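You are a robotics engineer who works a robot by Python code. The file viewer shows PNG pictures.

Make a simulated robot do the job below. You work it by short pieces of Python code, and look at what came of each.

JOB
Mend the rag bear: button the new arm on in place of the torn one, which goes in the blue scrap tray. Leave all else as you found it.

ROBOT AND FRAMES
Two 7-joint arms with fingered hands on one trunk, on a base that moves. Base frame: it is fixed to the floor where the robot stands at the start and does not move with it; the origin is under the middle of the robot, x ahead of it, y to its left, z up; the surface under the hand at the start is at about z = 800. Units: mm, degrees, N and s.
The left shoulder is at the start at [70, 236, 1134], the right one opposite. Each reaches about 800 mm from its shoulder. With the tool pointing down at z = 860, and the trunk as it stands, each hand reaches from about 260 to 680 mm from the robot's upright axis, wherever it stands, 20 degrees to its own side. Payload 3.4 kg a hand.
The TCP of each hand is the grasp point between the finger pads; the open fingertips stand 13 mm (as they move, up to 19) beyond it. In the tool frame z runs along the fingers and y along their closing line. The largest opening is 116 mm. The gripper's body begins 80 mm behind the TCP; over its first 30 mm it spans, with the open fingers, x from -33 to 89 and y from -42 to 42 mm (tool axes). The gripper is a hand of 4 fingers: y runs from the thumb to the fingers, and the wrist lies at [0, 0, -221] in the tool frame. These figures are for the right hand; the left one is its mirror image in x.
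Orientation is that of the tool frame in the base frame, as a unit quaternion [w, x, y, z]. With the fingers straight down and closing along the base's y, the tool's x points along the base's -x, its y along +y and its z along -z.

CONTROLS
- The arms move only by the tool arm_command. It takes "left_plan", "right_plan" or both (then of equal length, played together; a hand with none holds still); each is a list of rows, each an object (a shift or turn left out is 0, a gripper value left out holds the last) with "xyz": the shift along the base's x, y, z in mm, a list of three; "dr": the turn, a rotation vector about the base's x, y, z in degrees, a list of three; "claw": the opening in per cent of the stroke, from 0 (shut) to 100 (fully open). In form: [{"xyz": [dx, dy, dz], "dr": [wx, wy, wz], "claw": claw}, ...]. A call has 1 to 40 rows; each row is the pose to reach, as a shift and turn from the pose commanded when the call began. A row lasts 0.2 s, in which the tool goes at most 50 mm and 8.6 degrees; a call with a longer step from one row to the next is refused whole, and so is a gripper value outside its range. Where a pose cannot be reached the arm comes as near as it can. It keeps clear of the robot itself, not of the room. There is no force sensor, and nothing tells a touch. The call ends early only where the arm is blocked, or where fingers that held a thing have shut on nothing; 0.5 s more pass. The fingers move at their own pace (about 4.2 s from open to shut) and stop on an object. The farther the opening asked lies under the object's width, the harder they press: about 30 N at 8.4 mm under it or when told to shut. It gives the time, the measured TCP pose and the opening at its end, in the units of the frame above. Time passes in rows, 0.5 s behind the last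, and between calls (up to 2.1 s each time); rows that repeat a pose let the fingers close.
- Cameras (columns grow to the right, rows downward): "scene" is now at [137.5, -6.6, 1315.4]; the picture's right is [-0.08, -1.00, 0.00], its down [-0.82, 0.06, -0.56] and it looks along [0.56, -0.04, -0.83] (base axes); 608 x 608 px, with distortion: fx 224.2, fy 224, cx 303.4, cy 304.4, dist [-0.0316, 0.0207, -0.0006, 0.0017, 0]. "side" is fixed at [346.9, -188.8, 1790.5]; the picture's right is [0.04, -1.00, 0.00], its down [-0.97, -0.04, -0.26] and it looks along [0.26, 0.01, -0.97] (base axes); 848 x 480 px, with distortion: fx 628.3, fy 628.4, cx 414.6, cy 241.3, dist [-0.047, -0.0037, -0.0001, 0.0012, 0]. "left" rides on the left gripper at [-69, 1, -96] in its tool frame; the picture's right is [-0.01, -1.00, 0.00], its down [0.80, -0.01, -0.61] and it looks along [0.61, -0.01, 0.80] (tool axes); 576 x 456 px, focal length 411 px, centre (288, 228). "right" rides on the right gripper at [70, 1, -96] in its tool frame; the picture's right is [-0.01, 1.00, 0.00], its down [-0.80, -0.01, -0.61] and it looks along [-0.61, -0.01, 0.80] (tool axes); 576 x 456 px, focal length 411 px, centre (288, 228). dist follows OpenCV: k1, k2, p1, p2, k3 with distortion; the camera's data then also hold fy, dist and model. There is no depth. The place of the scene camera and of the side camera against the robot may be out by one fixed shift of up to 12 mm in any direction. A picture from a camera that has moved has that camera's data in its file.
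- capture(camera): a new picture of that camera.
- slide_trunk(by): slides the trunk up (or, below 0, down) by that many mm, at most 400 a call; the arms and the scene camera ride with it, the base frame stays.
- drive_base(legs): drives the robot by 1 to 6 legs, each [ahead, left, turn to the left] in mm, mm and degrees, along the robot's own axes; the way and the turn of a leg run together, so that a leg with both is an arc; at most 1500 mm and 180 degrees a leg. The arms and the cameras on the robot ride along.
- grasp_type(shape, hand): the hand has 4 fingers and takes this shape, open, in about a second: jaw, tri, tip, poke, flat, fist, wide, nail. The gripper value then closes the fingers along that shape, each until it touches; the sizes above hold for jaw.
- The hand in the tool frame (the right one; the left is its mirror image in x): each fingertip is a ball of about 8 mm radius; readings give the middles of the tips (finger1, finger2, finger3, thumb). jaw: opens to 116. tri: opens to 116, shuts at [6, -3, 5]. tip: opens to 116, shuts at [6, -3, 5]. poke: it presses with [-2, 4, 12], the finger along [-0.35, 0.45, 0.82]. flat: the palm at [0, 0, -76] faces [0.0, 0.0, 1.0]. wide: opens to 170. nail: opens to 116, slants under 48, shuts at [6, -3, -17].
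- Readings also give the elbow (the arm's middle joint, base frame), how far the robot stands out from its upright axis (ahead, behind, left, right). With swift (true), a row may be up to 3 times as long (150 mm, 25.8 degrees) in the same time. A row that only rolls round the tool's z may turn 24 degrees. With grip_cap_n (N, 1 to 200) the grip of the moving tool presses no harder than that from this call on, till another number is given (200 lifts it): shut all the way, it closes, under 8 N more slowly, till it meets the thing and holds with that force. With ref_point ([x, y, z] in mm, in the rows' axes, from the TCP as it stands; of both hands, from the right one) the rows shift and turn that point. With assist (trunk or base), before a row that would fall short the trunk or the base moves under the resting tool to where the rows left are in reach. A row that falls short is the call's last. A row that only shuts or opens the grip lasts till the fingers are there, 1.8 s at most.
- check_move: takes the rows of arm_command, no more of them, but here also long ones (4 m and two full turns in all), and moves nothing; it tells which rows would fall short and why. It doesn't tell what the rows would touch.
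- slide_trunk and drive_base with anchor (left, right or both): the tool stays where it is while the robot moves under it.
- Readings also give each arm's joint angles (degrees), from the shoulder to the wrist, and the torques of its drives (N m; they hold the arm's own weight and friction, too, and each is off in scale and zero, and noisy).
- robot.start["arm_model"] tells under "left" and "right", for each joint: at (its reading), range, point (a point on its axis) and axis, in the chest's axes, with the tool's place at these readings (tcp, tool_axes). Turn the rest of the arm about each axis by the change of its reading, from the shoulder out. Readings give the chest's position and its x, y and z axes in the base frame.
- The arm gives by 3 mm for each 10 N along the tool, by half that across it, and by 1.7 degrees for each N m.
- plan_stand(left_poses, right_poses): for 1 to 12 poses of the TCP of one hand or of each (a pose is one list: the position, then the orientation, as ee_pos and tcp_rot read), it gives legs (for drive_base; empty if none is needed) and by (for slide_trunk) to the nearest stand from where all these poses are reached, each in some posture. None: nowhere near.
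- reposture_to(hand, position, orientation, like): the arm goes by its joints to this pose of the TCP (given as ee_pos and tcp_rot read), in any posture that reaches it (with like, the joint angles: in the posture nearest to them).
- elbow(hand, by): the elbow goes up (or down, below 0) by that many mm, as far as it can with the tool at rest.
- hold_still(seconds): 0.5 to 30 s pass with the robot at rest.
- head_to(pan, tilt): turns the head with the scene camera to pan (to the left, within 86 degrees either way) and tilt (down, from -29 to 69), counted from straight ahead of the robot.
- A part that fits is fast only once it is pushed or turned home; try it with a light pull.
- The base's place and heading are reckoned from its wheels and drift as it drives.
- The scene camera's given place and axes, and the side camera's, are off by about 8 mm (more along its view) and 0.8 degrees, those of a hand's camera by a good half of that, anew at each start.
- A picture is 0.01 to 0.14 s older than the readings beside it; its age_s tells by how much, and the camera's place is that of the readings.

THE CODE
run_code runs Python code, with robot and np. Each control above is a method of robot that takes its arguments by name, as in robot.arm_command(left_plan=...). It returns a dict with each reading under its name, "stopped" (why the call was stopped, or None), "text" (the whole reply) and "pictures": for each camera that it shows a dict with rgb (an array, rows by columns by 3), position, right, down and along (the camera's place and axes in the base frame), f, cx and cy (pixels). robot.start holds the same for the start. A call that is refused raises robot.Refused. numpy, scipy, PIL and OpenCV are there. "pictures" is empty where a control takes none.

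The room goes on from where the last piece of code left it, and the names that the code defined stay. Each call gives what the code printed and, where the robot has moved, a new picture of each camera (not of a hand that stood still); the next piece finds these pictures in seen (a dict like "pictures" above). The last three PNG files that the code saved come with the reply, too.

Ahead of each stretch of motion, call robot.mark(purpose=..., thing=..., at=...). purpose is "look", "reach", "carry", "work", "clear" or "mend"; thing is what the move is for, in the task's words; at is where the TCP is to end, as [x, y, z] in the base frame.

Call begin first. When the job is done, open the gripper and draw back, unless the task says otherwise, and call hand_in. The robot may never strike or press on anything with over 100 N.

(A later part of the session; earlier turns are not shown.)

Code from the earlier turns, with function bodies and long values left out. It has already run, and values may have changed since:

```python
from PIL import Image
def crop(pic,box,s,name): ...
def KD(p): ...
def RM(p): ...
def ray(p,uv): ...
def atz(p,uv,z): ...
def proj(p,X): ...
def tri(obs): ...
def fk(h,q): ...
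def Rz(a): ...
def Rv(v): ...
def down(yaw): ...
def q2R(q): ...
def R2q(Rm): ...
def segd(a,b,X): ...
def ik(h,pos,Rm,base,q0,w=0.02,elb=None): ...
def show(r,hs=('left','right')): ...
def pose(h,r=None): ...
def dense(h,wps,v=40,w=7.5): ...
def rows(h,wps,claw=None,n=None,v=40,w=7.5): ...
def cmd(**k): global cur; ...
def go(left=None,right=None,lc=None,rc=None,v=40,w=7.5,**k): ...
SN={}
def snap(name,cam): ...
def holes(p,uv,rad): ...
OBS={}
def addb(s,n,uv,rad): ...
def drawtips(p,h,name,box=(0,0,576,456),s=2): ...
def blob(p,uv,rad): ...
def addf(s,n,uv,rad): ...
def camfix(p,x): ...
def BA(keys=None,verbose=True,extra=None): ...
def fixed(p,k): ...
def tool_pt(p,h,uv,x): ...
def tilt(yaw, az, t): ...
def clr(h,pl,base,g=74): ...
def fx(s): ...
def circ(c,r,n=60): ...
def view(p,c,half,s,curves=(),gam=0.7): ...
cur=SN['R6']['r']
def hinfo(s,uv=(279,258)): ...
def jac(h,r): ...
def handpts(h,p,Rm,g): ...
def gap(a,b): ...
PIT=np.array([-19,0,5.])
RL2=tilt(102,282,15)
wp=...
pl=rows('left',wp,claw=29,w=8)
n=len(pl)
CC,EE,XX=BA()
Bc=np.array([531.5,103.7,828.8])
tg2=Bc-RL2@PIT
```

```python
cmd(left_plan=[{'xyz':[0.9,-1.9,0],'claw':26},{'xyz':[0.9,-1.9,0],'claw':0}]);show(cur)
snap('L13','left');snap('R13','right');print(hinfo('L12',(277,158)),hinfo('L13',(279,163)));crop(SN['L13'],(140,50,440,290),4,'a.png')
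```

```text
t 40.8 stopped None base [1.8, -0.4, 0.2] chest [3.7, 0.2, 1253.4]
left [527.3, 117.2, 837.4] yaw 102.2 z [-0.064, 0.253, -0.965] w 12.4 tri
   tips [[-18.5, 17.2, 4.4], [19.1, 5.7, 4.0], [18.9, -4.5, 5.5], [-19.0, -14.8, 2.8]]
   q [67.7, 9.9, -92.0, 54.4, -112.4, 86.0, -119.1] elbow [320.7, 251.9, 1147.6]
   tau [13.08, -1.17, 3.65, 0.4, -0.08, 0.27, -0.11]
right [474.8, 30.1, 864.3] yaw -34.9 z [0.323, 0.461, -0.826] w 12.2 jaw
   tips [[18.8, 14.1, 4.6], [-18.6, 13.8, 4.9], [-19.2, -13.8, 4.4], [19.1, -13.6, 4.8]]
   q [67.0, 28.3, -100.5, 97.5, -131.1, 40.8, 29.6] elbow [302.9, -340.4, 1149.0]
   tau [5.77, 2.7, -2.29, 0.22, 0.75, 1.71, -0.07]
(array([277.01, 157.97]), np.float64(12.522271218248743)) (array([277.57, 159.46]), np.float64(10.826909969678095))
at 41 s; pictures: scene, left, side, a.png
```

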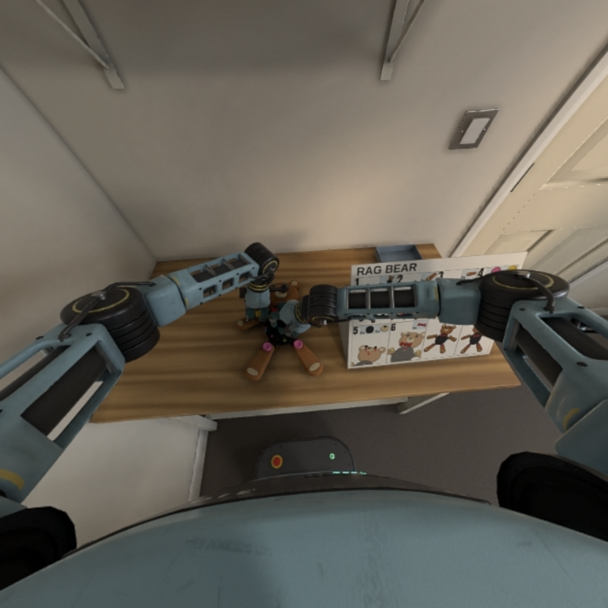

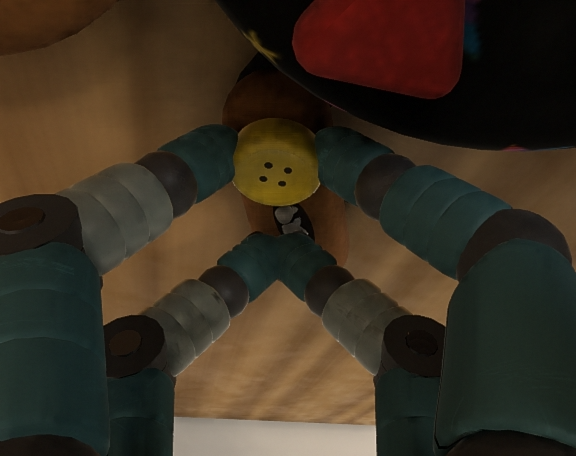

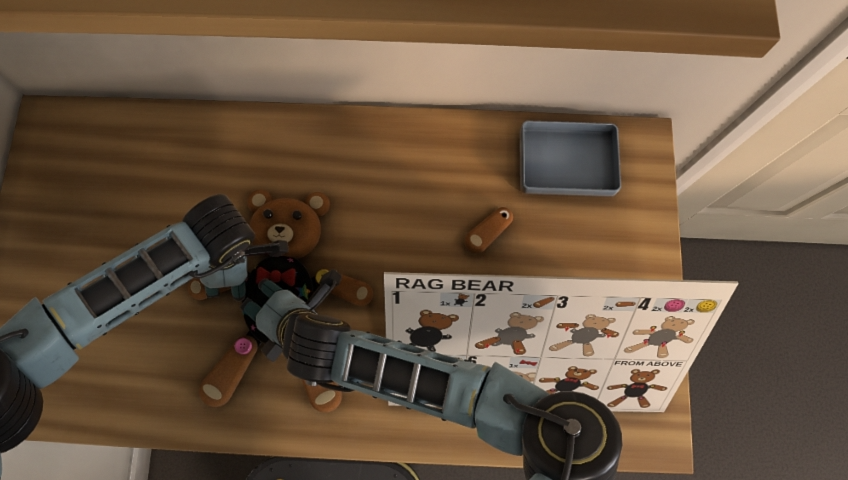

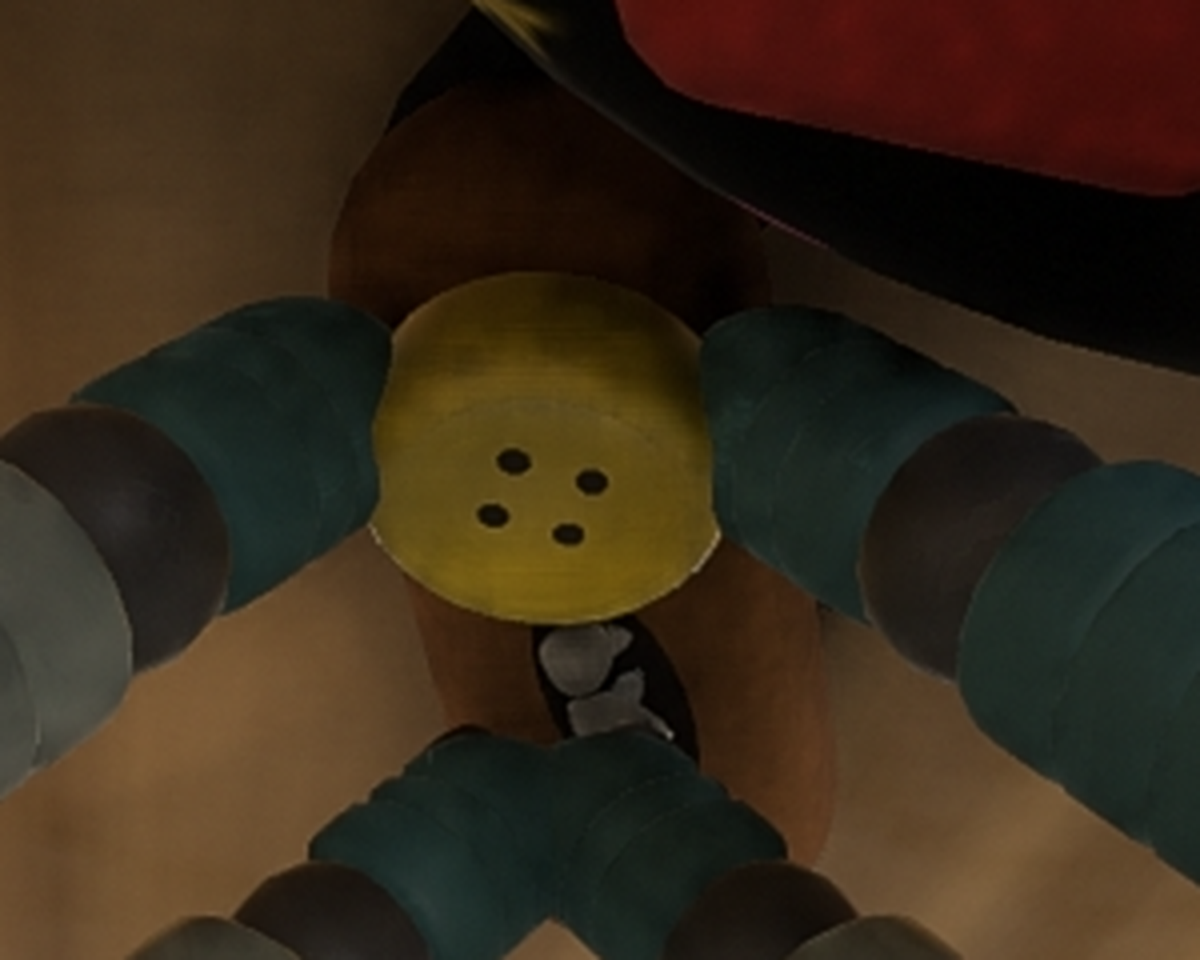

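```python
cmd(left_plan=[{'claw':25},{'xyz':[0,1.2,0],'claw':25}]);show(cur,['left'])
snap('L14','left');snap('R14','right');print(hinfo('L13',(275,174)),hinfo('L14',(277,168)));crop(SN['L14'],(140,50,440,290),4,'a.png')
```

```text
t 42.3 stopped None base [1.8, -0.4, 0.2] chest [3.8, 0.2, 1253.4]
left [527.7, 120.6, 836.9] yaw 102.2 z [-0.064, 0.253, -0.965] w 29.0 tri
   tips [[-19.1, 23.5, 4.7], [19.2, 22.7, 4.9], [19.2, -21.8, 5.4], [-19.3, -21.9, 4.0]]
   q [67.7, 10.0, -92.0, 54.3, -112.3, 85.9, -119.3] elbow [320.7, 251.9, 1147.6]
   tau [13.26, -0.37, 3.42, 0.93, -0.08, 0.28, -0.09]
(array([274.95, 174.16]), np.float64(12.223924139109261)) (array([278.39, 167.34]), np.float64(9.312937587807813))
at 42 s; pictures: scene, left, side, a.png
```

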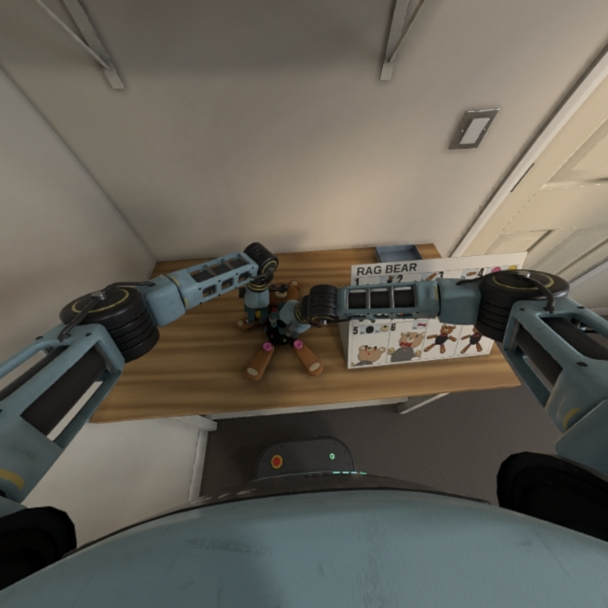

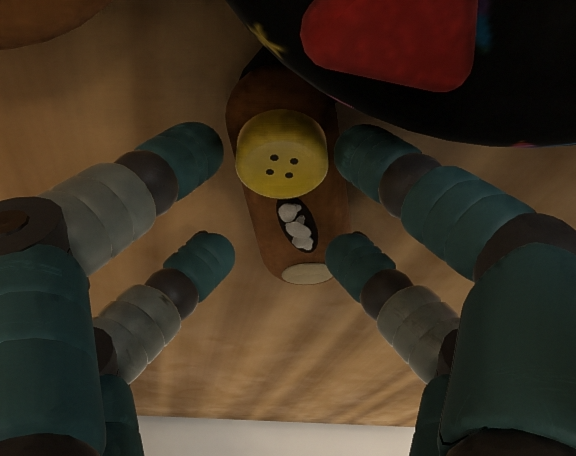

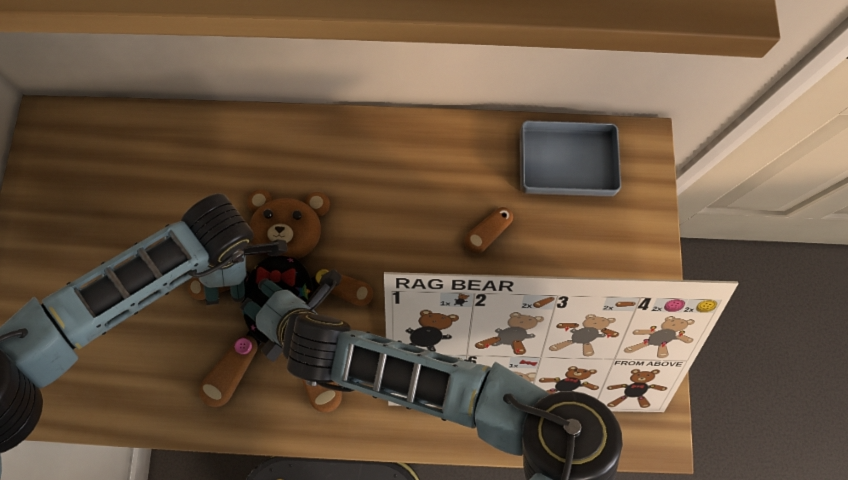

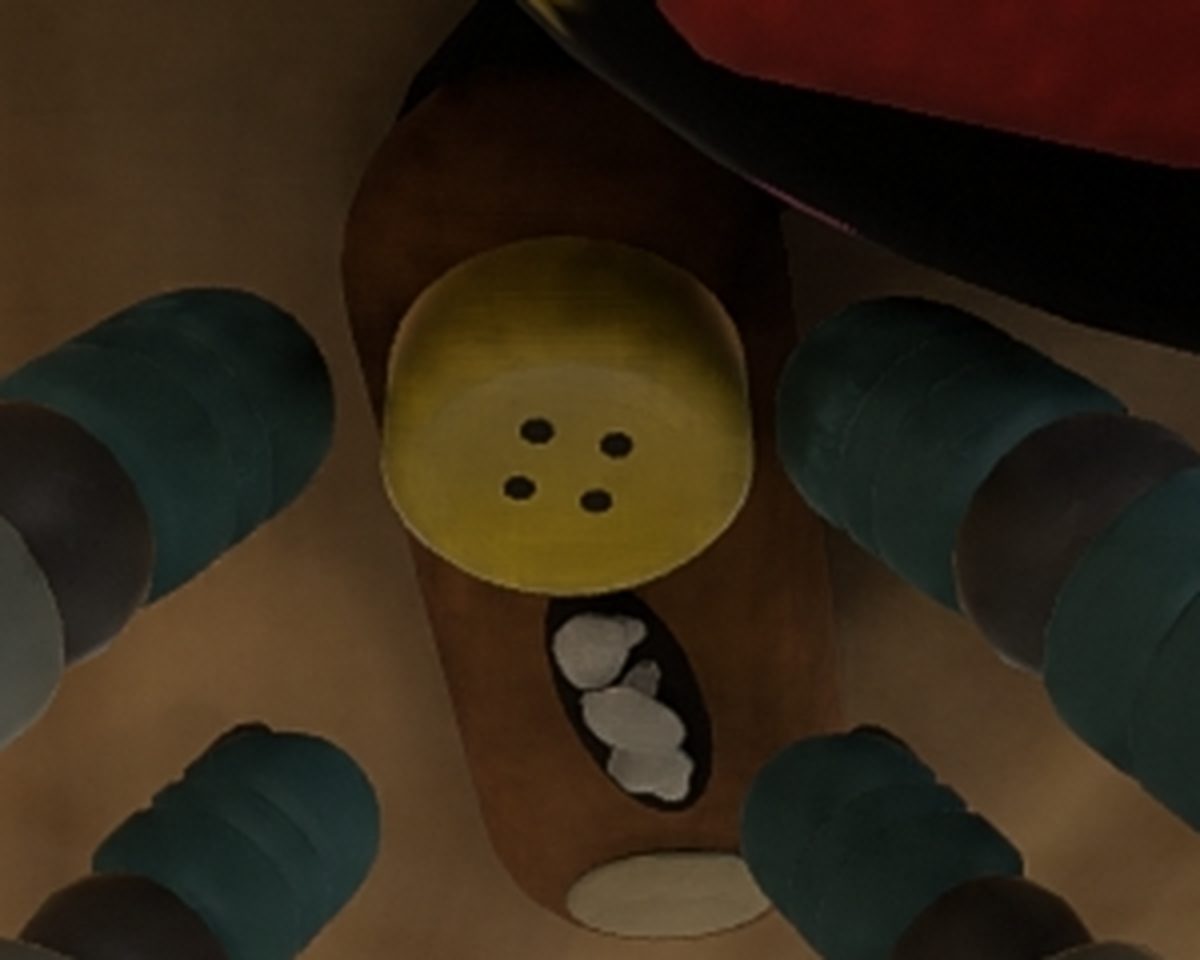

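```python
cmd(left_plan=[{'xyz':[-1.0,0.9,0],'claw':22},{'xyz':[-1.0,0.9,0],'claw':0}]);show(cur,['left'])
snap('L15','left');snap('R15','right')
tp=np.array(cur['left_fingertips']);g=tp[0,1]-tp[3,1];print('gap',g)
if 29<g<37:
    pL,_=pose('left')
    robot.mark(purpose='work',thing='button of the torn arm (pull it off)',at=(pL+[0,0,22]).tolist())
    cmd(left_plan=[{'xyz':[0,0,z]} for z in (5,11,17,22)]);show(cur)
    snap('L16','left');snap('R16','right')
    Image.fromarray(np.vstack([np.hstack([view(SN[s],(280,140),100,3) for s in('L15','L16')]),np.hstack([view(SN[s],(140,105),100,3) for s in('R15','R16')])])).save('b.png')
```

```text
t 44.6 stopped None base [1.8, -0.4, 0.2] chest [3.5, 0.2, 1253.3]
left [526.7, 120.6, 836.9] yaw 102.0 z [-0.063, 0.253, -0.965] w 13.0 tri
   tips [[-18.8, 16.7, 4.1], [18.7, 3.9, 4.1], [18.6, -4.7, 3.7], [-18.5, -15.3, 3.1]]
   q [67.7, 10.4, -92.0, 54.9, -112.3, 86.0, -119.2] elbow [322.4, 256.4, 1147.7]
   tau [13.54, -1.2, 3.49, 0.28, -0.26, 0.08, -0.07]
gap 32.0
t 45.8 stopped None base [1.8, -0.4, 0.2] chest [3.8, 0.2, 1253.3]
left [527.2, 121.4, 858.7] yaw 102.2 z [-0.064, 0.253, -0.965] w 12.9 tri
   tips [[-18.8, 16.7, 4.1], [18.7, 3.9, 4.1], [18.6, -4.7, 3.7], [-18.5, -15.3, 3.1]]
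   q [69.6, 12.4, -91.4, 59.1, -111.5, 88.4, -117.9] elbow [329.0, 267.2, 1160.1]
   tau [13.8, -0.6, 3.91, 0.37, -0.03, 0.4, -0.09]
right [474.8, 30.0, 864.3] yaw -34.8 z [0.322, 0.464, -0.826] w 12.1 jaw
   tips [[18.8, 14.1, 4.6], [-18.6, 13.8, 4.9], [-19.2, -13.8, 4.4], [19.1, -13.6, 4.8]]
   q [67.1, 28.3, -100.6, 97.5, -131.0, 40.8, 29.5] elbow [302.9, -340.4, 1149.0]
   tau [5.79, 3.0, -2.26, 0.2, 0.71, 1.7, -0.04]
at 46 s; pictures: scene, left, side, b.png
```

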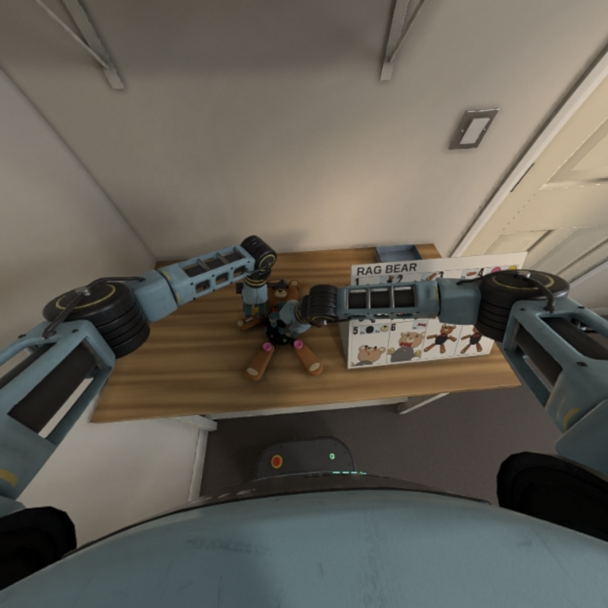

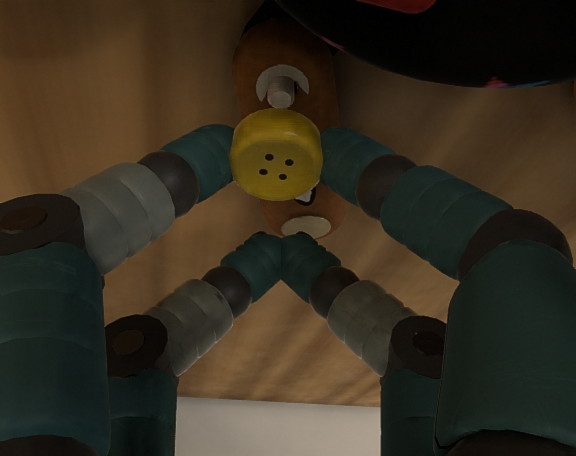

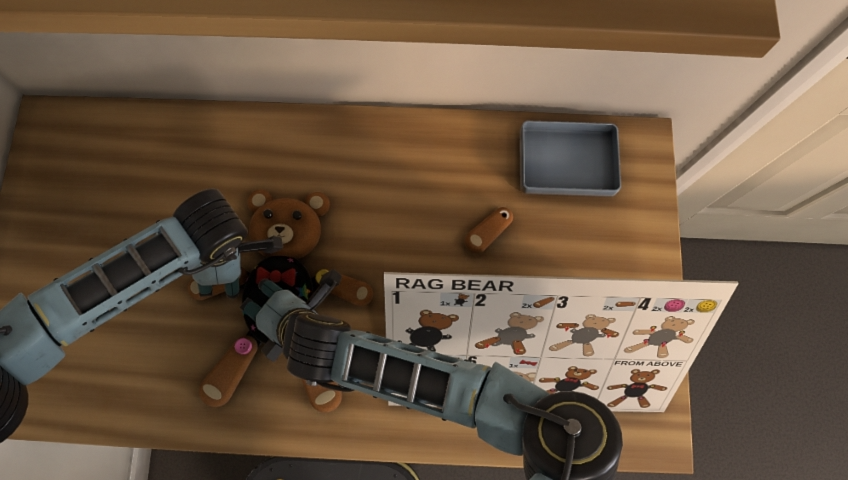

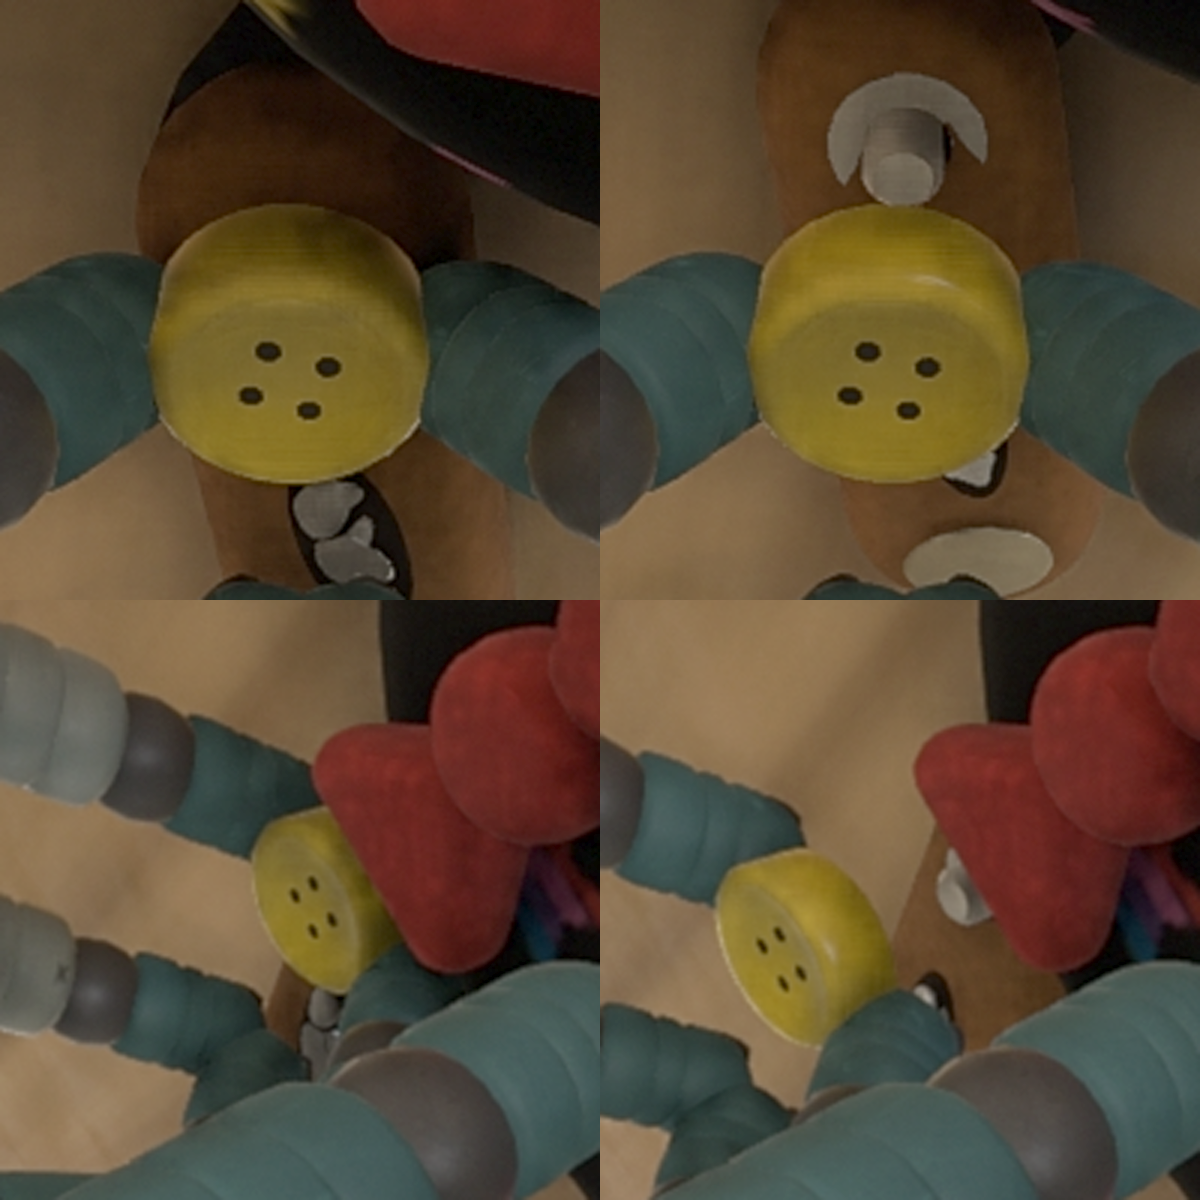

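```python
snap('L17','left');print(hinfo('L16',(276,167)),hinfo('L17',(276,167)))
snap('C1','scene');snap('D1','side')
print('base front/corners')
for uv in [(248,479),(256,466),(275,458),(330,459),(395,463),(412,468),(420,479)]: print(uv,atz(fx('D0'),uv,250).round(0),atz(fx('D0'),uv,330).round(0))
for uv in [(250,478),(252,460),(260,447),(275,439),(300,436),(330,434),(345,440),(356,455),(361,470)]: print(uv,atz(fx('C0'),uv,250).round(0),atz(fx('C0'),uv,330).round(0))
print('estop',tri([(fx('C0'),blob(SN['C0'],(273,462),9)[0]),(fx('C1'),blob(SN['C1'],(276,461),9)[0])]))
print('card TL',tri([(fx('D0'),(384.5,272)),(fx('R0'),(410,367.5)),(fx('C1'),(351.5,265))]))
print('card TR',tri([(fx('D0'),(738.5,282)),(fx('C0'),(584.5,201.5))]))
print('card BL',atz(fx('D0'),(388.5,405),800),atz(fx('C0'),(355.5,352),800))
print('card foot',atz(fx('L1'),(282,353),802),atz(fx('C0'),(340.5,289.5),802),atz(fx('L1'),(272,404),802))
print('tray far corners',tri([(fx('D0'),(523,121)),(fx('C1'),(376,247.5))]),tri([(fx('D0'),(618,124)),(fx('C1'),(414.5,245))]))
for z in(835,850):print([atz(fx('D0'),uv,z).round(0) for uv in [(523,121),(618,124),(621,190),(524,187)]])
print('hole',atz(fx('D0'),(503.7,214.4),822),'paw',atz(fx('D0'),OBS['D0','pawN'],824))
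print('bracket',atz(fx('C1'),(386,78),1300))
crop(SN['C1'],(320,225,540,385),5,'a.png');crop(SN['L1'],(100,330,450,456),3.5,'b.png')
Image.fromarray(view(SN['C1'],(305,440),75,7,gam=0.5)).save('c.png')
```

```text
(array([275.65, 166.68]), np.float64(12.82177883729577)) (array([275.69, 166.68]), np.float64(12.823325594538465))
base front/corners
(248, 479) [156. 197. 250.] [166. 177. 330.]
(256, 466) [186. 181. 250.] [194. 162. 330.]
(275, 458) [206. 138. 250.] [213. 121. 330.]
(330, 459) [210.   8. 250.] [217.  -2. 330.]
(395, 463) [ 207. -144.  250.] [ 214. -146.  330.]
(412, 468) [ 197. -184.  250.] [ 205. -185.  330.]
(420, 479) [ 173. -204.  250.] [ 182. -203.  330.]
(250, 478) [ 91. 209. 250.] [ 95. 193. 330.]
(252, 460) [147. 204. 250.] [147. 188. 330.]
(260, 447) [188. 173. 250.] [185. 159. 330.]
(275, 439) [211. 112. 250.] [206. 103. 330.]
(300, 436) [213.   8. 250.] [208.   7. 330.]
(330, 434) [ 209. -116.  250.] [ 204. -108.  330.]
(345, 440) [ 183. -174.  250.] [ 180. -161.  330.]
(356, 455) [ 128. -207.  250.] [ 129. -192.  330.]
(361, 470) [  79. -216.  250.] [  84. -200.  330.]
estop (array([135.01, 122.45, 249.5 ]), [0.4, 0.4])
card TL (array([ 492.95, -144.65, 1064.24]), [0.8, 1.5, 1.0])
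card TR (array([ 495.52, -564.65, 1067.17]), [0.5, 0.5])
card BL [ 340.4  -145.84  800.  ] [ 342.76 -148.7   800.  ]
card foot [ 533.66 -144.69  802.  ] [ 534.39 -146.7   802.  ] [ 522.99 -232.18  802.  ]
tray far corners (array([ 809.53, -352.55,  821.82]), [1.9, 1.9]) (array([ 811.34, -513.29,  820.24]), [1.7, 1.7])
[array([ 804., -349.,  835.]), array([ 805., -507.,  835.]), array([ 689., -506.,  835.]), array([ 688., -349.,  835.])]
[array([ 797., -346.,  850.]), array([ 798., -502.,  850.]), array([ 684., -501.,  850.]), array([ 683., -347.,  850.])]
hole [ 645.13 -318.54  822.  ] paw [ 600.48 -274.    824.  ]
bracket [ 861.11 -265.14 1300.  ]
at 46 s; pictures: a.png, b.png, c.png
```

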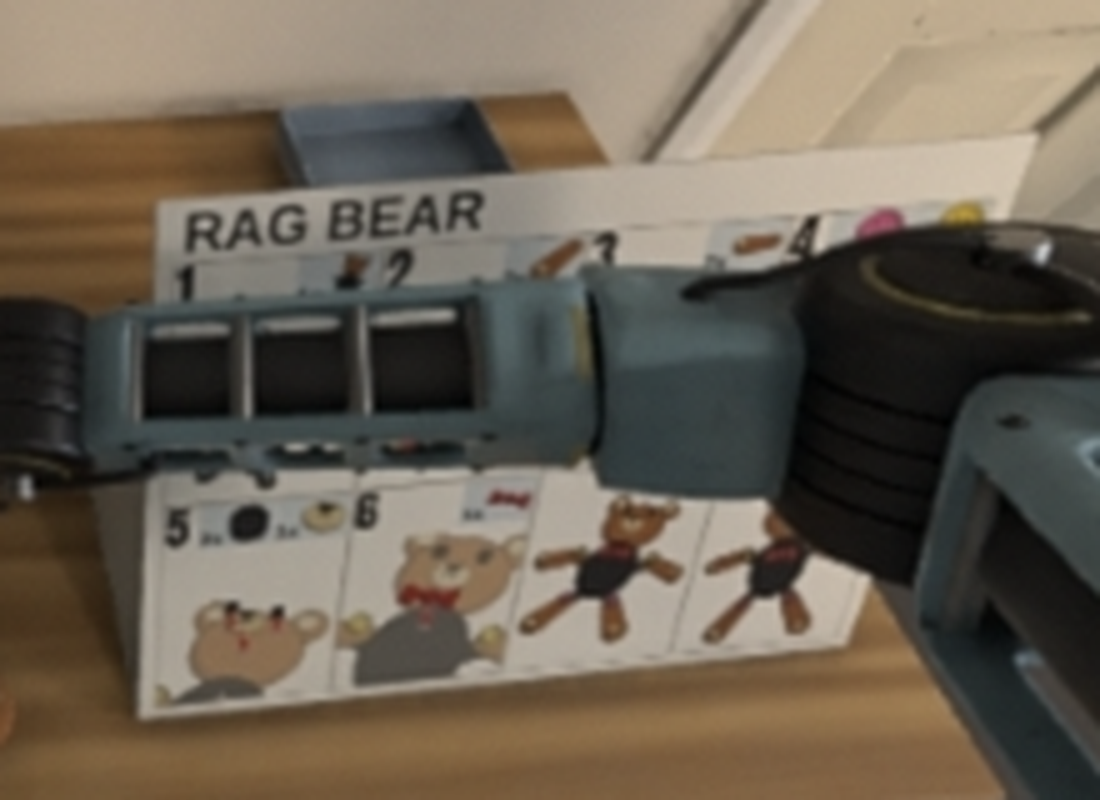

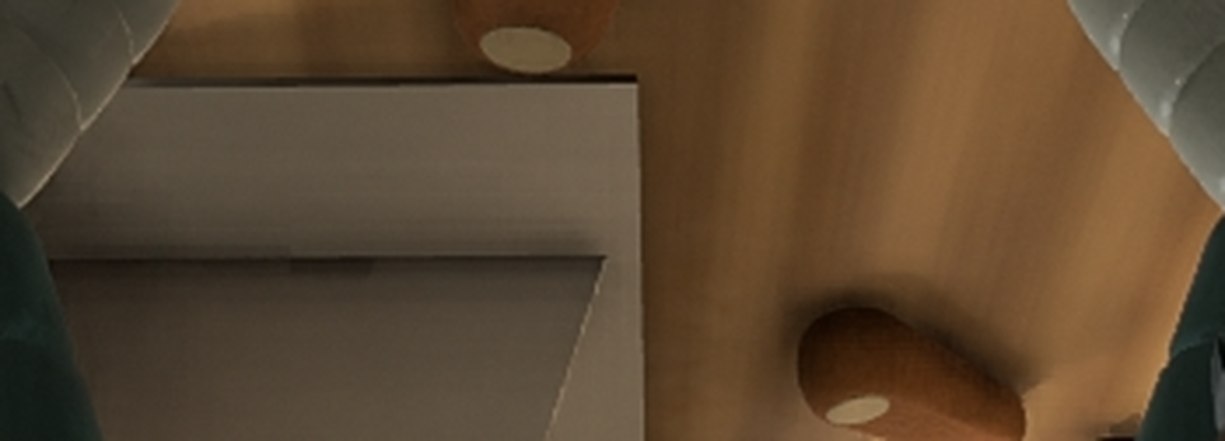

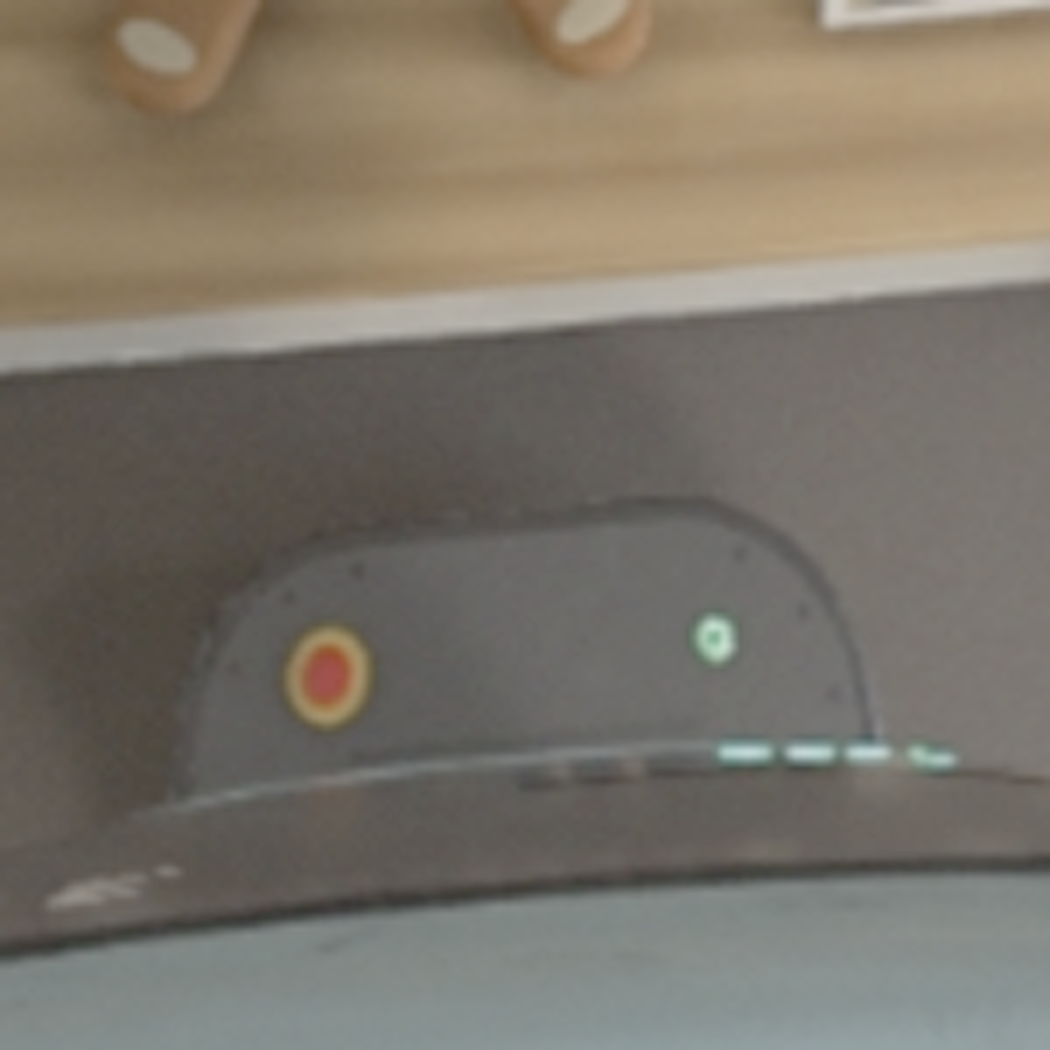

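```python
card=np.array([[341+153*s,y,800+266*s] for s in np.linspace(0,1,20) for y in np.linspace(-144,-566,44)]+[[525-50*s,y,800+230*s] for s in np.linspace(0,1,12) for y in(-232,-478)])
tg={'torn':([518,139,818],down(-69)),'new':([618,-291.6,814],down(-45)),'tray':([730,-408,824],tilt(-90,180,12))}
res=[]
for hd in (45,55,65,75):
  for y0 in (-100,-150,-200):
    for dz in (120,160,200):
        base=(25,y0,hd,dz);o=[]
        for n,(p,Rm) in tg.items():
            q,e,W,cl=ik('right',p,Rm,base,np.array([50,50,-100,70,-90,60,30.]))
            o+=[round(e,1),round(np.linalg.norm(W[5]-W[1])),round(cl),round(q[3])]
        print(base,o)
```

```text
(25, -100, 45, 120) [np.float64(0.0), 501, 87, 72, np.float64(0.0), 441, 75, 92, np.float64(0.0), 526, 101, 61]
(25, -100, 45, 160) [np.float64(0.0), 519, 110, 64, np.float64(0.0), 462, 83, 86, np.float64(0.0), 543, 108, 52]
(25, -100, 45, 200) [np.float64(0.0), 540, 134, 54, np.float64(0.0), 486, 88, 78, np.float64(0.0), 563, 106, 39]
(25, -150, 45, 120) [np.float64(0.0), 538, 91, 55, np.float64(0.0), 436, 76, 94, np.float64(0.0), 510, 101, 68]
(25, -150, 45, 160) [np.float64(0.0), 555, 117, 45, np.float64(0.0), 457, 84, 87, np.float64(0.0), 528, 111, 60]
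(25, -150, 45, 200) [np.float64(0.0), 574, 144, 27, np.float64(0.0), 481, 89, 79, np.float64(0.0), 548, 114, 49]
(25, -200, 45, 120) [np.float64(0.1), 577, 120, 24, np.float64(0.0), 436, 76, 94, np.float64(0.0), 499, 101, 73]
(25, -200, 45, 160) [np.float64(9.1), 580, 137, 11, np.float64(0.0), 457, 84, 87, np.float64(0.0), 517, 112, 65]
(25, -200, 45, 200) [np.float64(22.6), 580, 141, 11, np.float64(0.0), 481, 89, 79, np.float64(0.0), 538, 117, 55]
(25, -100, 55, 120) [np.float64(0.0), 464, 97, 85, np.float64(0.0), 434, 86, 94, np.float64(0.0), 527, 111, 61]
(25, -100, 55, 160) [np.float64(0.0), 484, 118, 78, np.float64(0.0), 456, 94, 88, np.float64(0.1), 544, 125, 52]
(25, -100, 55, 200) [np.float64(0.0), 506, 139, 70, np.float64(0.0), 480, 99, 80, np.float64(0.1), 564, 118, 38]
(25, -150, 55, 120) [np.float64(0.0), 499, 91, 73, np.float64(0.0), 424, 87, 97, np.float64(0.0), 507, 116, 69]
(25, -150, 55, 160) [np.float64(0.0), 518, 113, 65, np.float64(0.0), 446, 95, 91, np.float64(0.0), 525, 129, 62]
(25, -150, 55, 200) [np.float64(0.0), 539, 135, 55, np.float64(0.0), 471, 99, 83, np.float64(0.1), 546, 129, 51]
(25, -200, 55, 120) [np.float64(0.0), 538, 90, 56, np.float64(0.0), 420, 89, 99, np.float64(0.0), 492, 119, 75]
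(25, -200, 55, 160) [np.float64(0.0), 555, 115, 45, np.float64(0.0), 442, 95, 92, np.float64(0.0), 511, 130, 68]
(25, -200, 55, 200) [np.float64(0.0), 574, 142, 28, np.float64(0.0), 467, 100, 84, np.float64(0.0), 532, 134, 59]
(25, -100, 65, 120) [np.float64(0.0), 430, 118, 96, np.float64(0.0), 438, 88, 93, np.float64(0.2), 538, 128, 55]
(25, -100, 65, 160) [np.float64(0.0), 451, 138, 89, np.float64(0.0), 460, 95, 87, np.float64(0.1), 555, 129, 45]
(25, -100, 65, 200) [np.float64(0.0), 475, 157, 81, np.float64(0.1), 483, 105, 79, np.float64(0.1), 574, 112, 27]
(25, -150, 65, 120) [np.float64(0.0), 464, 107, 85, np.float64(0.0), 424, 94, 98, np.float64(0.0), 515, 107, 66]
(25, -150, 65, 160) [np.float64(0.0), 484, 127, 78, np.float64(0.0), 446, 101, 91, np.float64(0.1), 532, 139, 58]
(25, -150, 65, 200) [np.float64(0.0), 506, 146, 70, np.float64(0.1), 470, 106, 83, np.float64(0.1), 553, 136, 47]
(25, -200, 65, 120) [np.float64(0.0), 501, 98, 72, np.float64(0.0), 414, 97, 100, np.float64(0.0), 496, 123, 74]
(25, -200, 65, 160) [np.float64(0.0), 519, 118, 64, np.float64(0.0), 437, 103, 94, np.float64(0.1), 514, 135, 67]
(25, -200, 65, 200) [np.float64(0.0), 540, 139, 54, np.float64(0.0), 462, 107, 86, np.float64(0.1), 535, 144, 57]
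(25, -100, 75, 120) [np.float64(0.0), 402, 148, 104, np.float64(0.0), 453, 81, 89, np.float64(0.1), 558, 109, 43]
(25, -100, 75, 160) [np.float64(0.0), 425, 168, 97, np.float64(0.3), 473, 106, 82, np.float64(0.1), 575, 98, 27]
(25, -100, 75, 200) [np.float64(0.0), 450, 186, 90, np.float64(0.0), 496, 109, 74, np.float64(10.3), 580, 87, 12]
(25, -150, 75, 120) [np.float64(0.0), 433, 132, 95, np.float64(0.0), 433, 90, 95, np.float64(0.1), 532, 137, 58]
(25, -150, 75, 160) [np.float64(0.0), 454, 151, 88, np.float64(0.0), 455, 95, 88, np.float64(0.1), 549, 131, 49]
(25, -150, 75, 200) [np.float64(0.0), 478, 169, 80, np.float64(0.2), 479, 110, 80, np.float64(0.1), 569, 119, 34]
(25, -200, 75, 120) [np.float64(0.0), 468, 117, 84, np.float64(0.0), 419, 98, 99, np.float64(0.0), 509, 106, 69]
(25, -200, 75, 160) [np.float64(0.0), 487, 137, 77, np.float64(0.0), 442, 103, 92, np.float64(0.1), 527, 146, 61]
(25, -200, 75, 200) [np.float64(0.0), 509, 155, 69, np.float64(0.1), 466, 109, 85, np.float64(0.1), 548, 141, 50]
at 46 s; pictures: none, as the robot has not moved
```

```python
REFQ=dict(L15=SN['L15']['r'],L16=SN['L16']['r'])
robot.mark(purpose='clear',thing='rag bear (button kept in the left hand)',at=[440,235,960])
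cur=robot.slide_trunk(by=65);show(cur)
pL,RLn=pose('left');pR,RRn=pose('right')
wl=[(pL+[-10,60,20],None),([440,240,960],None)];wr=[([485,40,945],down(-62))]
n=max(len(rows('left',wl)),len(rows('right',wr)));a=rows('left',wl,n=n);b=rows('right',wr,claw=46,n=n)
gs=[round(gap(handpts('left',pL+x['xyz'],RLn,17),handpts('right',pR+y['xyz'],Rv(y['dr'])@RRn,min(34,14+3*i)))) for i,(x,y) in enumerate(zip(a,b))];print(gs)
if min(gs)>5:
    cmd(left_plan=a,right_plan=b);show(cur)
```

```text
t 47.2 stopped None base [1.8, -0.4, 0.2] chest [4.3, -0.6, 1320.2]
left [528.9, 121.6, 923.3] yaw 102.2 z [-0.064, 0.253, -0.965] w 12.9 tri
   tips [[-18.8, 16.7, 4.1], [18.7, 3.9, 4.1], [18.6, -4.7, 3.7], [-18.5, -15.3, 3.1]]
   q [68.6, 12.3, -89.5, 59.0, -113.2, 89.3, -118.1] elbow [324.2, 265.4, 1218.7]
   tau [13.04, -0.99, 3.57, 0.54, -0.06, 0.23, -0.09]
right [474.7, 27.7, 922.1] yaw -34.9 z [0.321, 0.459, -0.829] w 12.0 jaw
   tips [[18.8, 14.1, 4.6], [-18.6, 13.8, 4.9], [-19.2, -13.8, 4.4], [19.1, -13.6, 4.8]]
   q [66.6, 28.1, -101.1, 97.1, -131.6, 40.6, 29.9] elbow [301.0, -340.5, 1214.5]
   tau [15.66, -1.01, 9.16, 1.62, -0.2, -0.38, -0.06]
[16, 20, 27, 22, 22, 23, 24]
t 49.9 stopped None base [1.8, -0.4, 0.2] chest [3.5, 0.8, 1319.5]
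left [438.5, 240.6, 961.4] yaw 102.2 z [-0.061, 0.253, -0.966] w 13.0 tri
   tips [[-18.8, 16.7, 4.1], [18.7, 3.9, 4.1], [18.6, -4.7, 3.7], [-18.5, -15.3, 3.1]]
   q [68.9, 46.9, -89.6, 102.1, -112.6, 92.7, -110.4] elbow [264.1, 415.7, 1248.2]
   tau [10.26, 1.64, 4.87, 0.64, -0.03, 0.27, -0.1]
right [483.8, 41.7, 945.1] yaw -62.3 z [-0.001, 0.003, -1.0] w 53.1 jaw
   tips [[19.1, 33.7, 4.8], [-19.7, 34.8, 5.3], [-18.5, -33.3, 5.2], [18.9, -34.6, 4.9]]
   q [73.1, 1.9, -94.8, 64.8, -103.2, 77.9, 37.3] elbow [333.0, -215.1, 1235.8]
   tau [18.86, -2.14, 7.98, 0.95, -0.09, 0.07, -0.03]
at 50 s; pictures: scene, right, left, side
```

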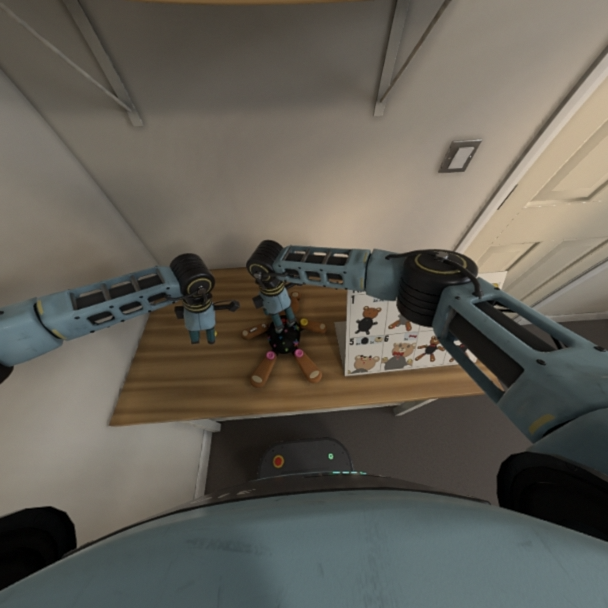

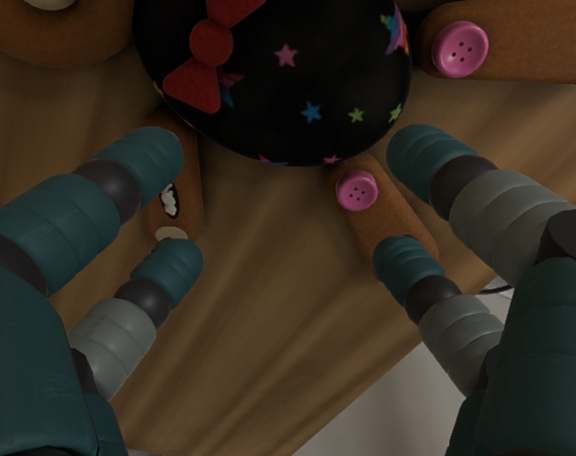

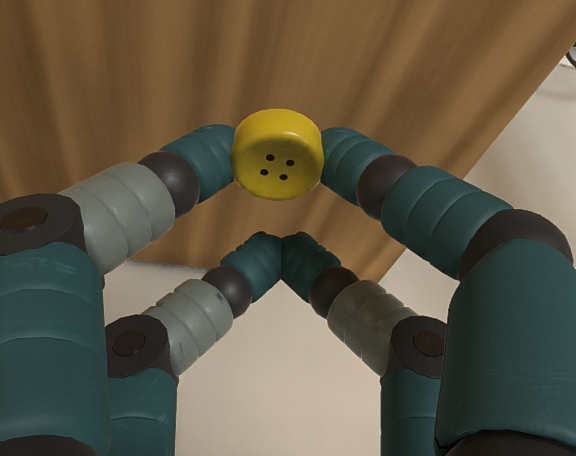

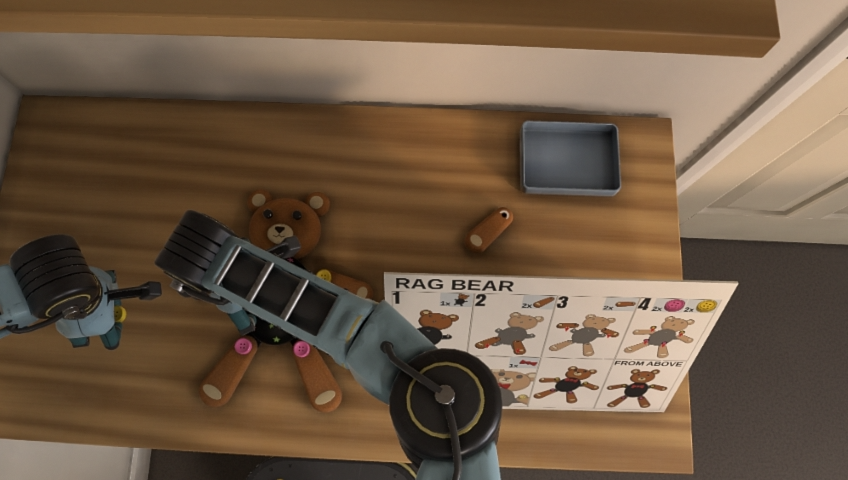

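```python
snap('R17','right');snap('C2','scene')
print(atz(fx('C2'),(108,424),800),atz(fx('D0'),(21,96),800))
th=np.radians(58);M=np.array([[np.sin(th),-(1-np.cos(th))],[1-np.cos(th),np.sin(th)]])/th
al=np.linalg.solve(M,[18,-160]);print(al)
q=np.array(cur['right_joint angles']);pR,RRn=pose('right')
for f in np.linspace(0.05,1,12):
    t=th*f;xy=np.array([[np.sin(t),-(1-np.cos(t))],[1-np.cos(t),np.sin(t)]])/th@al
    q,e,W,cl=ik('right',pR,RRn,(xy[0]+2,xy[1],58*f,185),q)
    print(xy,q.round(0),W[3].round(0),round(cl),'left elbow y',round((Rz(58*f)@cur['left_elbow'])[1]+xy[1]))
print(cur['stands out'])
```

```text
[265.75 539.16 800.  ] [842.26 534.85 800.  ]
[ -64.55 -155.21]
[-3.03 -7.84] [  73.    4.  -95.   66. -103.   78.   39.] [ 342. -220. 1237.] 157 left elbow y 421
[ -7.32 -21.7 ] [  74.   10.  -95.   70. -102.   77.   43.] [ 359. -227. 1240.] 154 left elbow y 426
[-10.37 -35.89] [  74.   15.  -96.   74. -102.   76.   46.] [ 376. -234. 1244.] 151 left elbow y 428
[-12.18 -50.29] [  75.   20.  -97.   78. -101.   75.   50.] [ 394. -239. 1248.] 150 left elbow y 427
[-12.73 -64.79] [  76.   25.  -98.   81. -101.   75.   54.] [ 412. -243. 1252.] 150 left elbow y 421
[-12.   -79.29] [  76.   31.  -99.   85. -101.   74.   57.] [ 430. -245. 1257.] 150 left elbow y 412
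[-10.02 -93.66] [  77.   36. -100.   89. -101.   73.   61.] [ 448. -246. 1261.] 151 left elbow y 399
[  -6.78 -107.81] [  77.   42. -101.   93. -101.   72.   64.] [ 466. -247. 1266.] 153 left elbow y 382
[  -2.32 -121.62] [  78.   47. -102.   97. -101.   71.   68.] [ 483. -245. 1271.] 156 left elbow y 363
[   3.32 -134.99] [  78.   53. -103.  101. -102.   70.   71.] [ 500. -243. 1276.] 158 left elbow y 339
[  10.11 -147.82] [  78.   59. -104.  105. -102.   69.   74.] [ 516. -240. 1280.] 162 left elbow y 313
[  18. -160.] [  78.   65. -104.  109. -103.   68.   78.] [ 531. -236. 1284.] 165 left elbow y 284
[556.0, 263.0, 481.0, 291.0]
at 50 s; pictures: none, as the robot has not moved
```

```python
robot.mark(purpose='reach',thing='torn arm',at=[518,139,818])
cur=robot.drive_base(legs=[[float(al[0]),float(al[1]),58]],anchor='right');show(cur)
snap('R18','right')
```

```text
t 58.6 stopped None base [20.4, -162.8, 59.9] chest [22.2, -157.7, 1320.0]
left [32.2, 339.9, 959.9] yaw 162.2 z [-0.247, 0.075, -0.966] w 12.5 tri
   tips [[-18.9, 14.6, 2.5], [18.7, 3.9, 4.1], [18.6, -4.7, 3.7], [-18.2, -16.2, 3.6]]
   q [68.9, 46.8, -89.6, 101.9, -112.6, 92.6, -110.6] elbow [-214.3, 277.9, 1245.5]
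   tau [10.32, 1.34, 4.88, 0.7, -0.05, 0.32, -0.09]
right [478.3, 58.2, 944.8] yaw -60.3 z [-0.003, -0.001, -1.0] w 53.1 jaw
   tips [[19.1, 33.7, 4.8], [-19.7, 34.8, 5.3], [-18.5, -33.3, 5.2], [18.9, -34.6, 4.9]]
   q [69.1, 66.3, -93.3, 109.4, -105.9, 71.7, 76.0] elbow [530.1, -224.4, 1268.6]
   tau [12.88, 3.66, 8.65, 0.93, -0.02, 0.12, -0.02]
at 59 s; pictures: scene, right, left, side
```

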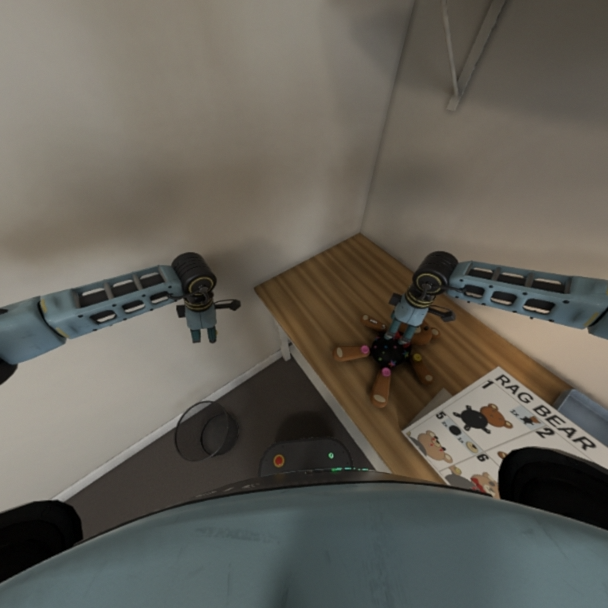

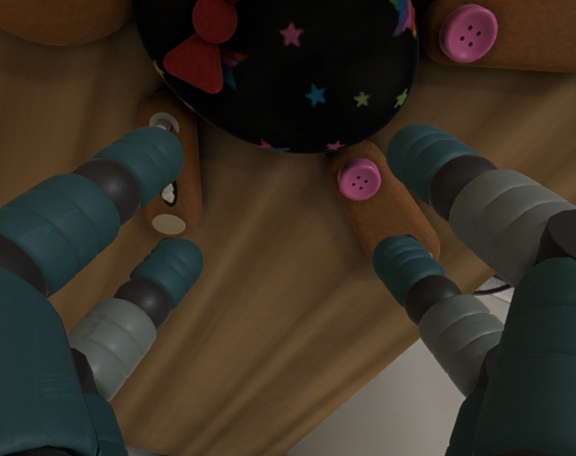

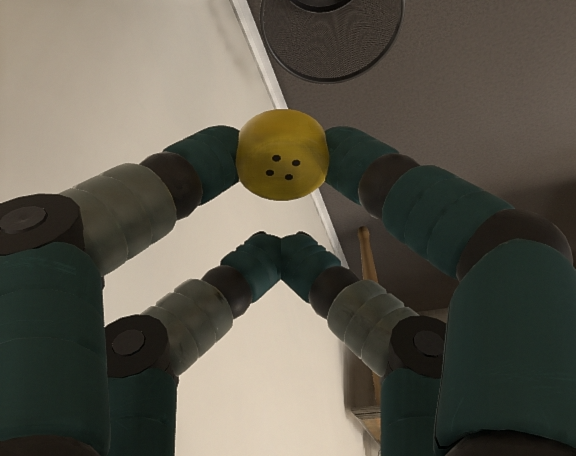

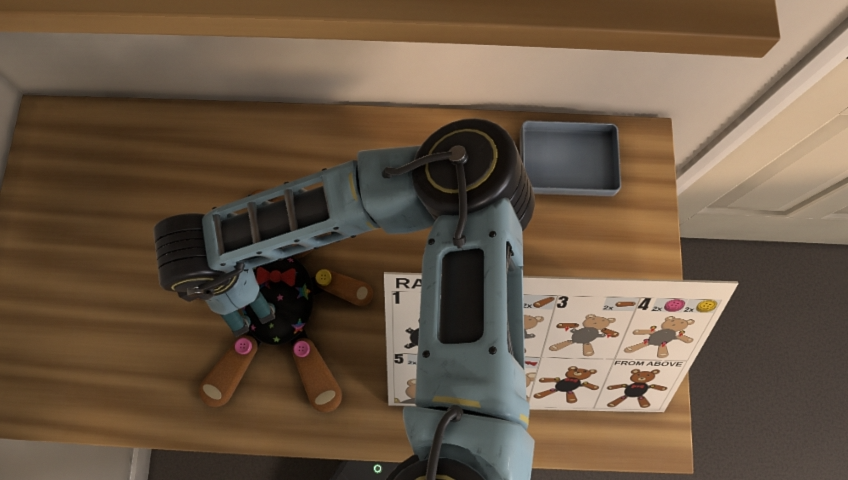

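```python
def feats(s,d):
    o={}
    for n,(uv,rd) in d.items():
        o[n]=holes(SN[s],uv,rd).mean(0) if n[0] in 'py' and len(n)==2 else blob(SN[s],uv,rd)[0]
        if np.linalg.norm(o[n]-uv)>4:print('?',s,n,uv,o[n])
    return o
f17=feats('R17',{'pR':((461,51),12),'pL':((357,193),8),'sP':((287,56),16),'sB':((311,112),14),'g1':((356,115),12)})
f18=feats('R18',{'pR':((469,35),12),'pL':((360,182),8),'sP':((291,36),16),'sB':((316,96),14),'g1':((362,99),12)})
A=np.array([atz(fx('R17'),f17[n],XX[n][2]) for n in f17]);Bq=np.array([atz(fx('R18'),f18[n],XX[n][2]) for n in f17])
print(A-np.array([XX[n] for n in f17]))
def rigid2(A,B):
    a=A[:,:2]-A[:,:2].mean(0);b=B[:,:2]-B[:,:2].mean(0)
    t=np.degrees(np.arctan2((a[:,0]*b[:,1]-a[:,1]*b[:,0]).sum(),(a*b).sum()));d=B.mean(0)-Rz(t)@A.mean(0);d[2]=0
    return t,d,(A@Rz(t).T+d-B)[:,:2]
dth,dd,rs=rigid2(A,Bq);print(dth,dd,rs)
W2O=lambda p:Rz(dth)@np.array(p,float)+dd
for n,p in [('peg',(531.5,103.7,831)),('paw',(508.1,164.7,826)),('hole',(645,-318.5,822)),('pawN',(600.5,-274,822)),('tray',(748,-430,800)),('cardTL',(493,-144.6,1065)),('base',(20,-160,0))]:print(n,W2O(p))
snap('L18','left');print(hinfo('L18',(282,168)))
```

```text
[[-1.5   0.49  0.  ]
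 [-1.41  1.36  0.  ]
 [-1.31  0.55  0.  ]
 [-1.36  0.59  0.  ]
 [-1.36  0.78  0.  ]]
0.9974899813979125 [-1.3  -1.62  0.  ] [[-0.37 -0.54]
 [-0.36  0.5 ]
 [ 0.52 -0.09]
 [ 0.22  0.1 ]
 [-0.01  0.03]]
peg [528.31 111.32 831.  ]
paw [503.85 171.9  826.  ]
hole [ 649.14 -308.84  822.  ]
pawN [ 603.87 -265.13  822.  ]
tray [ 754.07 -418.53  800.  ]
cardTL [ 494.14 -137.62 1065.  ]
base [  21.48 -161.25    0.  ]
(array([282.36, 167.31]), np.float64(12.635756690774237))
at 59 s; pictures: none, as the robot has not moved
```

```python
go(right=[([508,125,900],down(-66)),([513.5,146,868],down(-68))],v=35);show(cur,['right'])
snap('R19','right');drawtips(fx('R19'),'right','a.png')
```

```text
t 61.2 stopped None base [20.4, -162.8, 59.9] chest [22.4, -156.9, 1318.1]
right [515.9, 146.1, 867.9] yaw -67.8 z [0.001, 0.002, -1.0] w 53.1 jaw
   tips [[19.1, 33.7, 4.8], [-19.7, 34.8, 5.3], [-18.5, -33.3, 5.2], [18.9, -34.6, 4.9]]
   q [63.8, 43.6, -92.1, 73.9, -103.8, 65.5, 71.6] elbow [501.8, -131.3, 1223.2]
   tau [16.26, 2.47, 7.83, 0.78, -0.17, 0.01, 0.0]
at 61 s; pictures: scene, right, side, a.png
```

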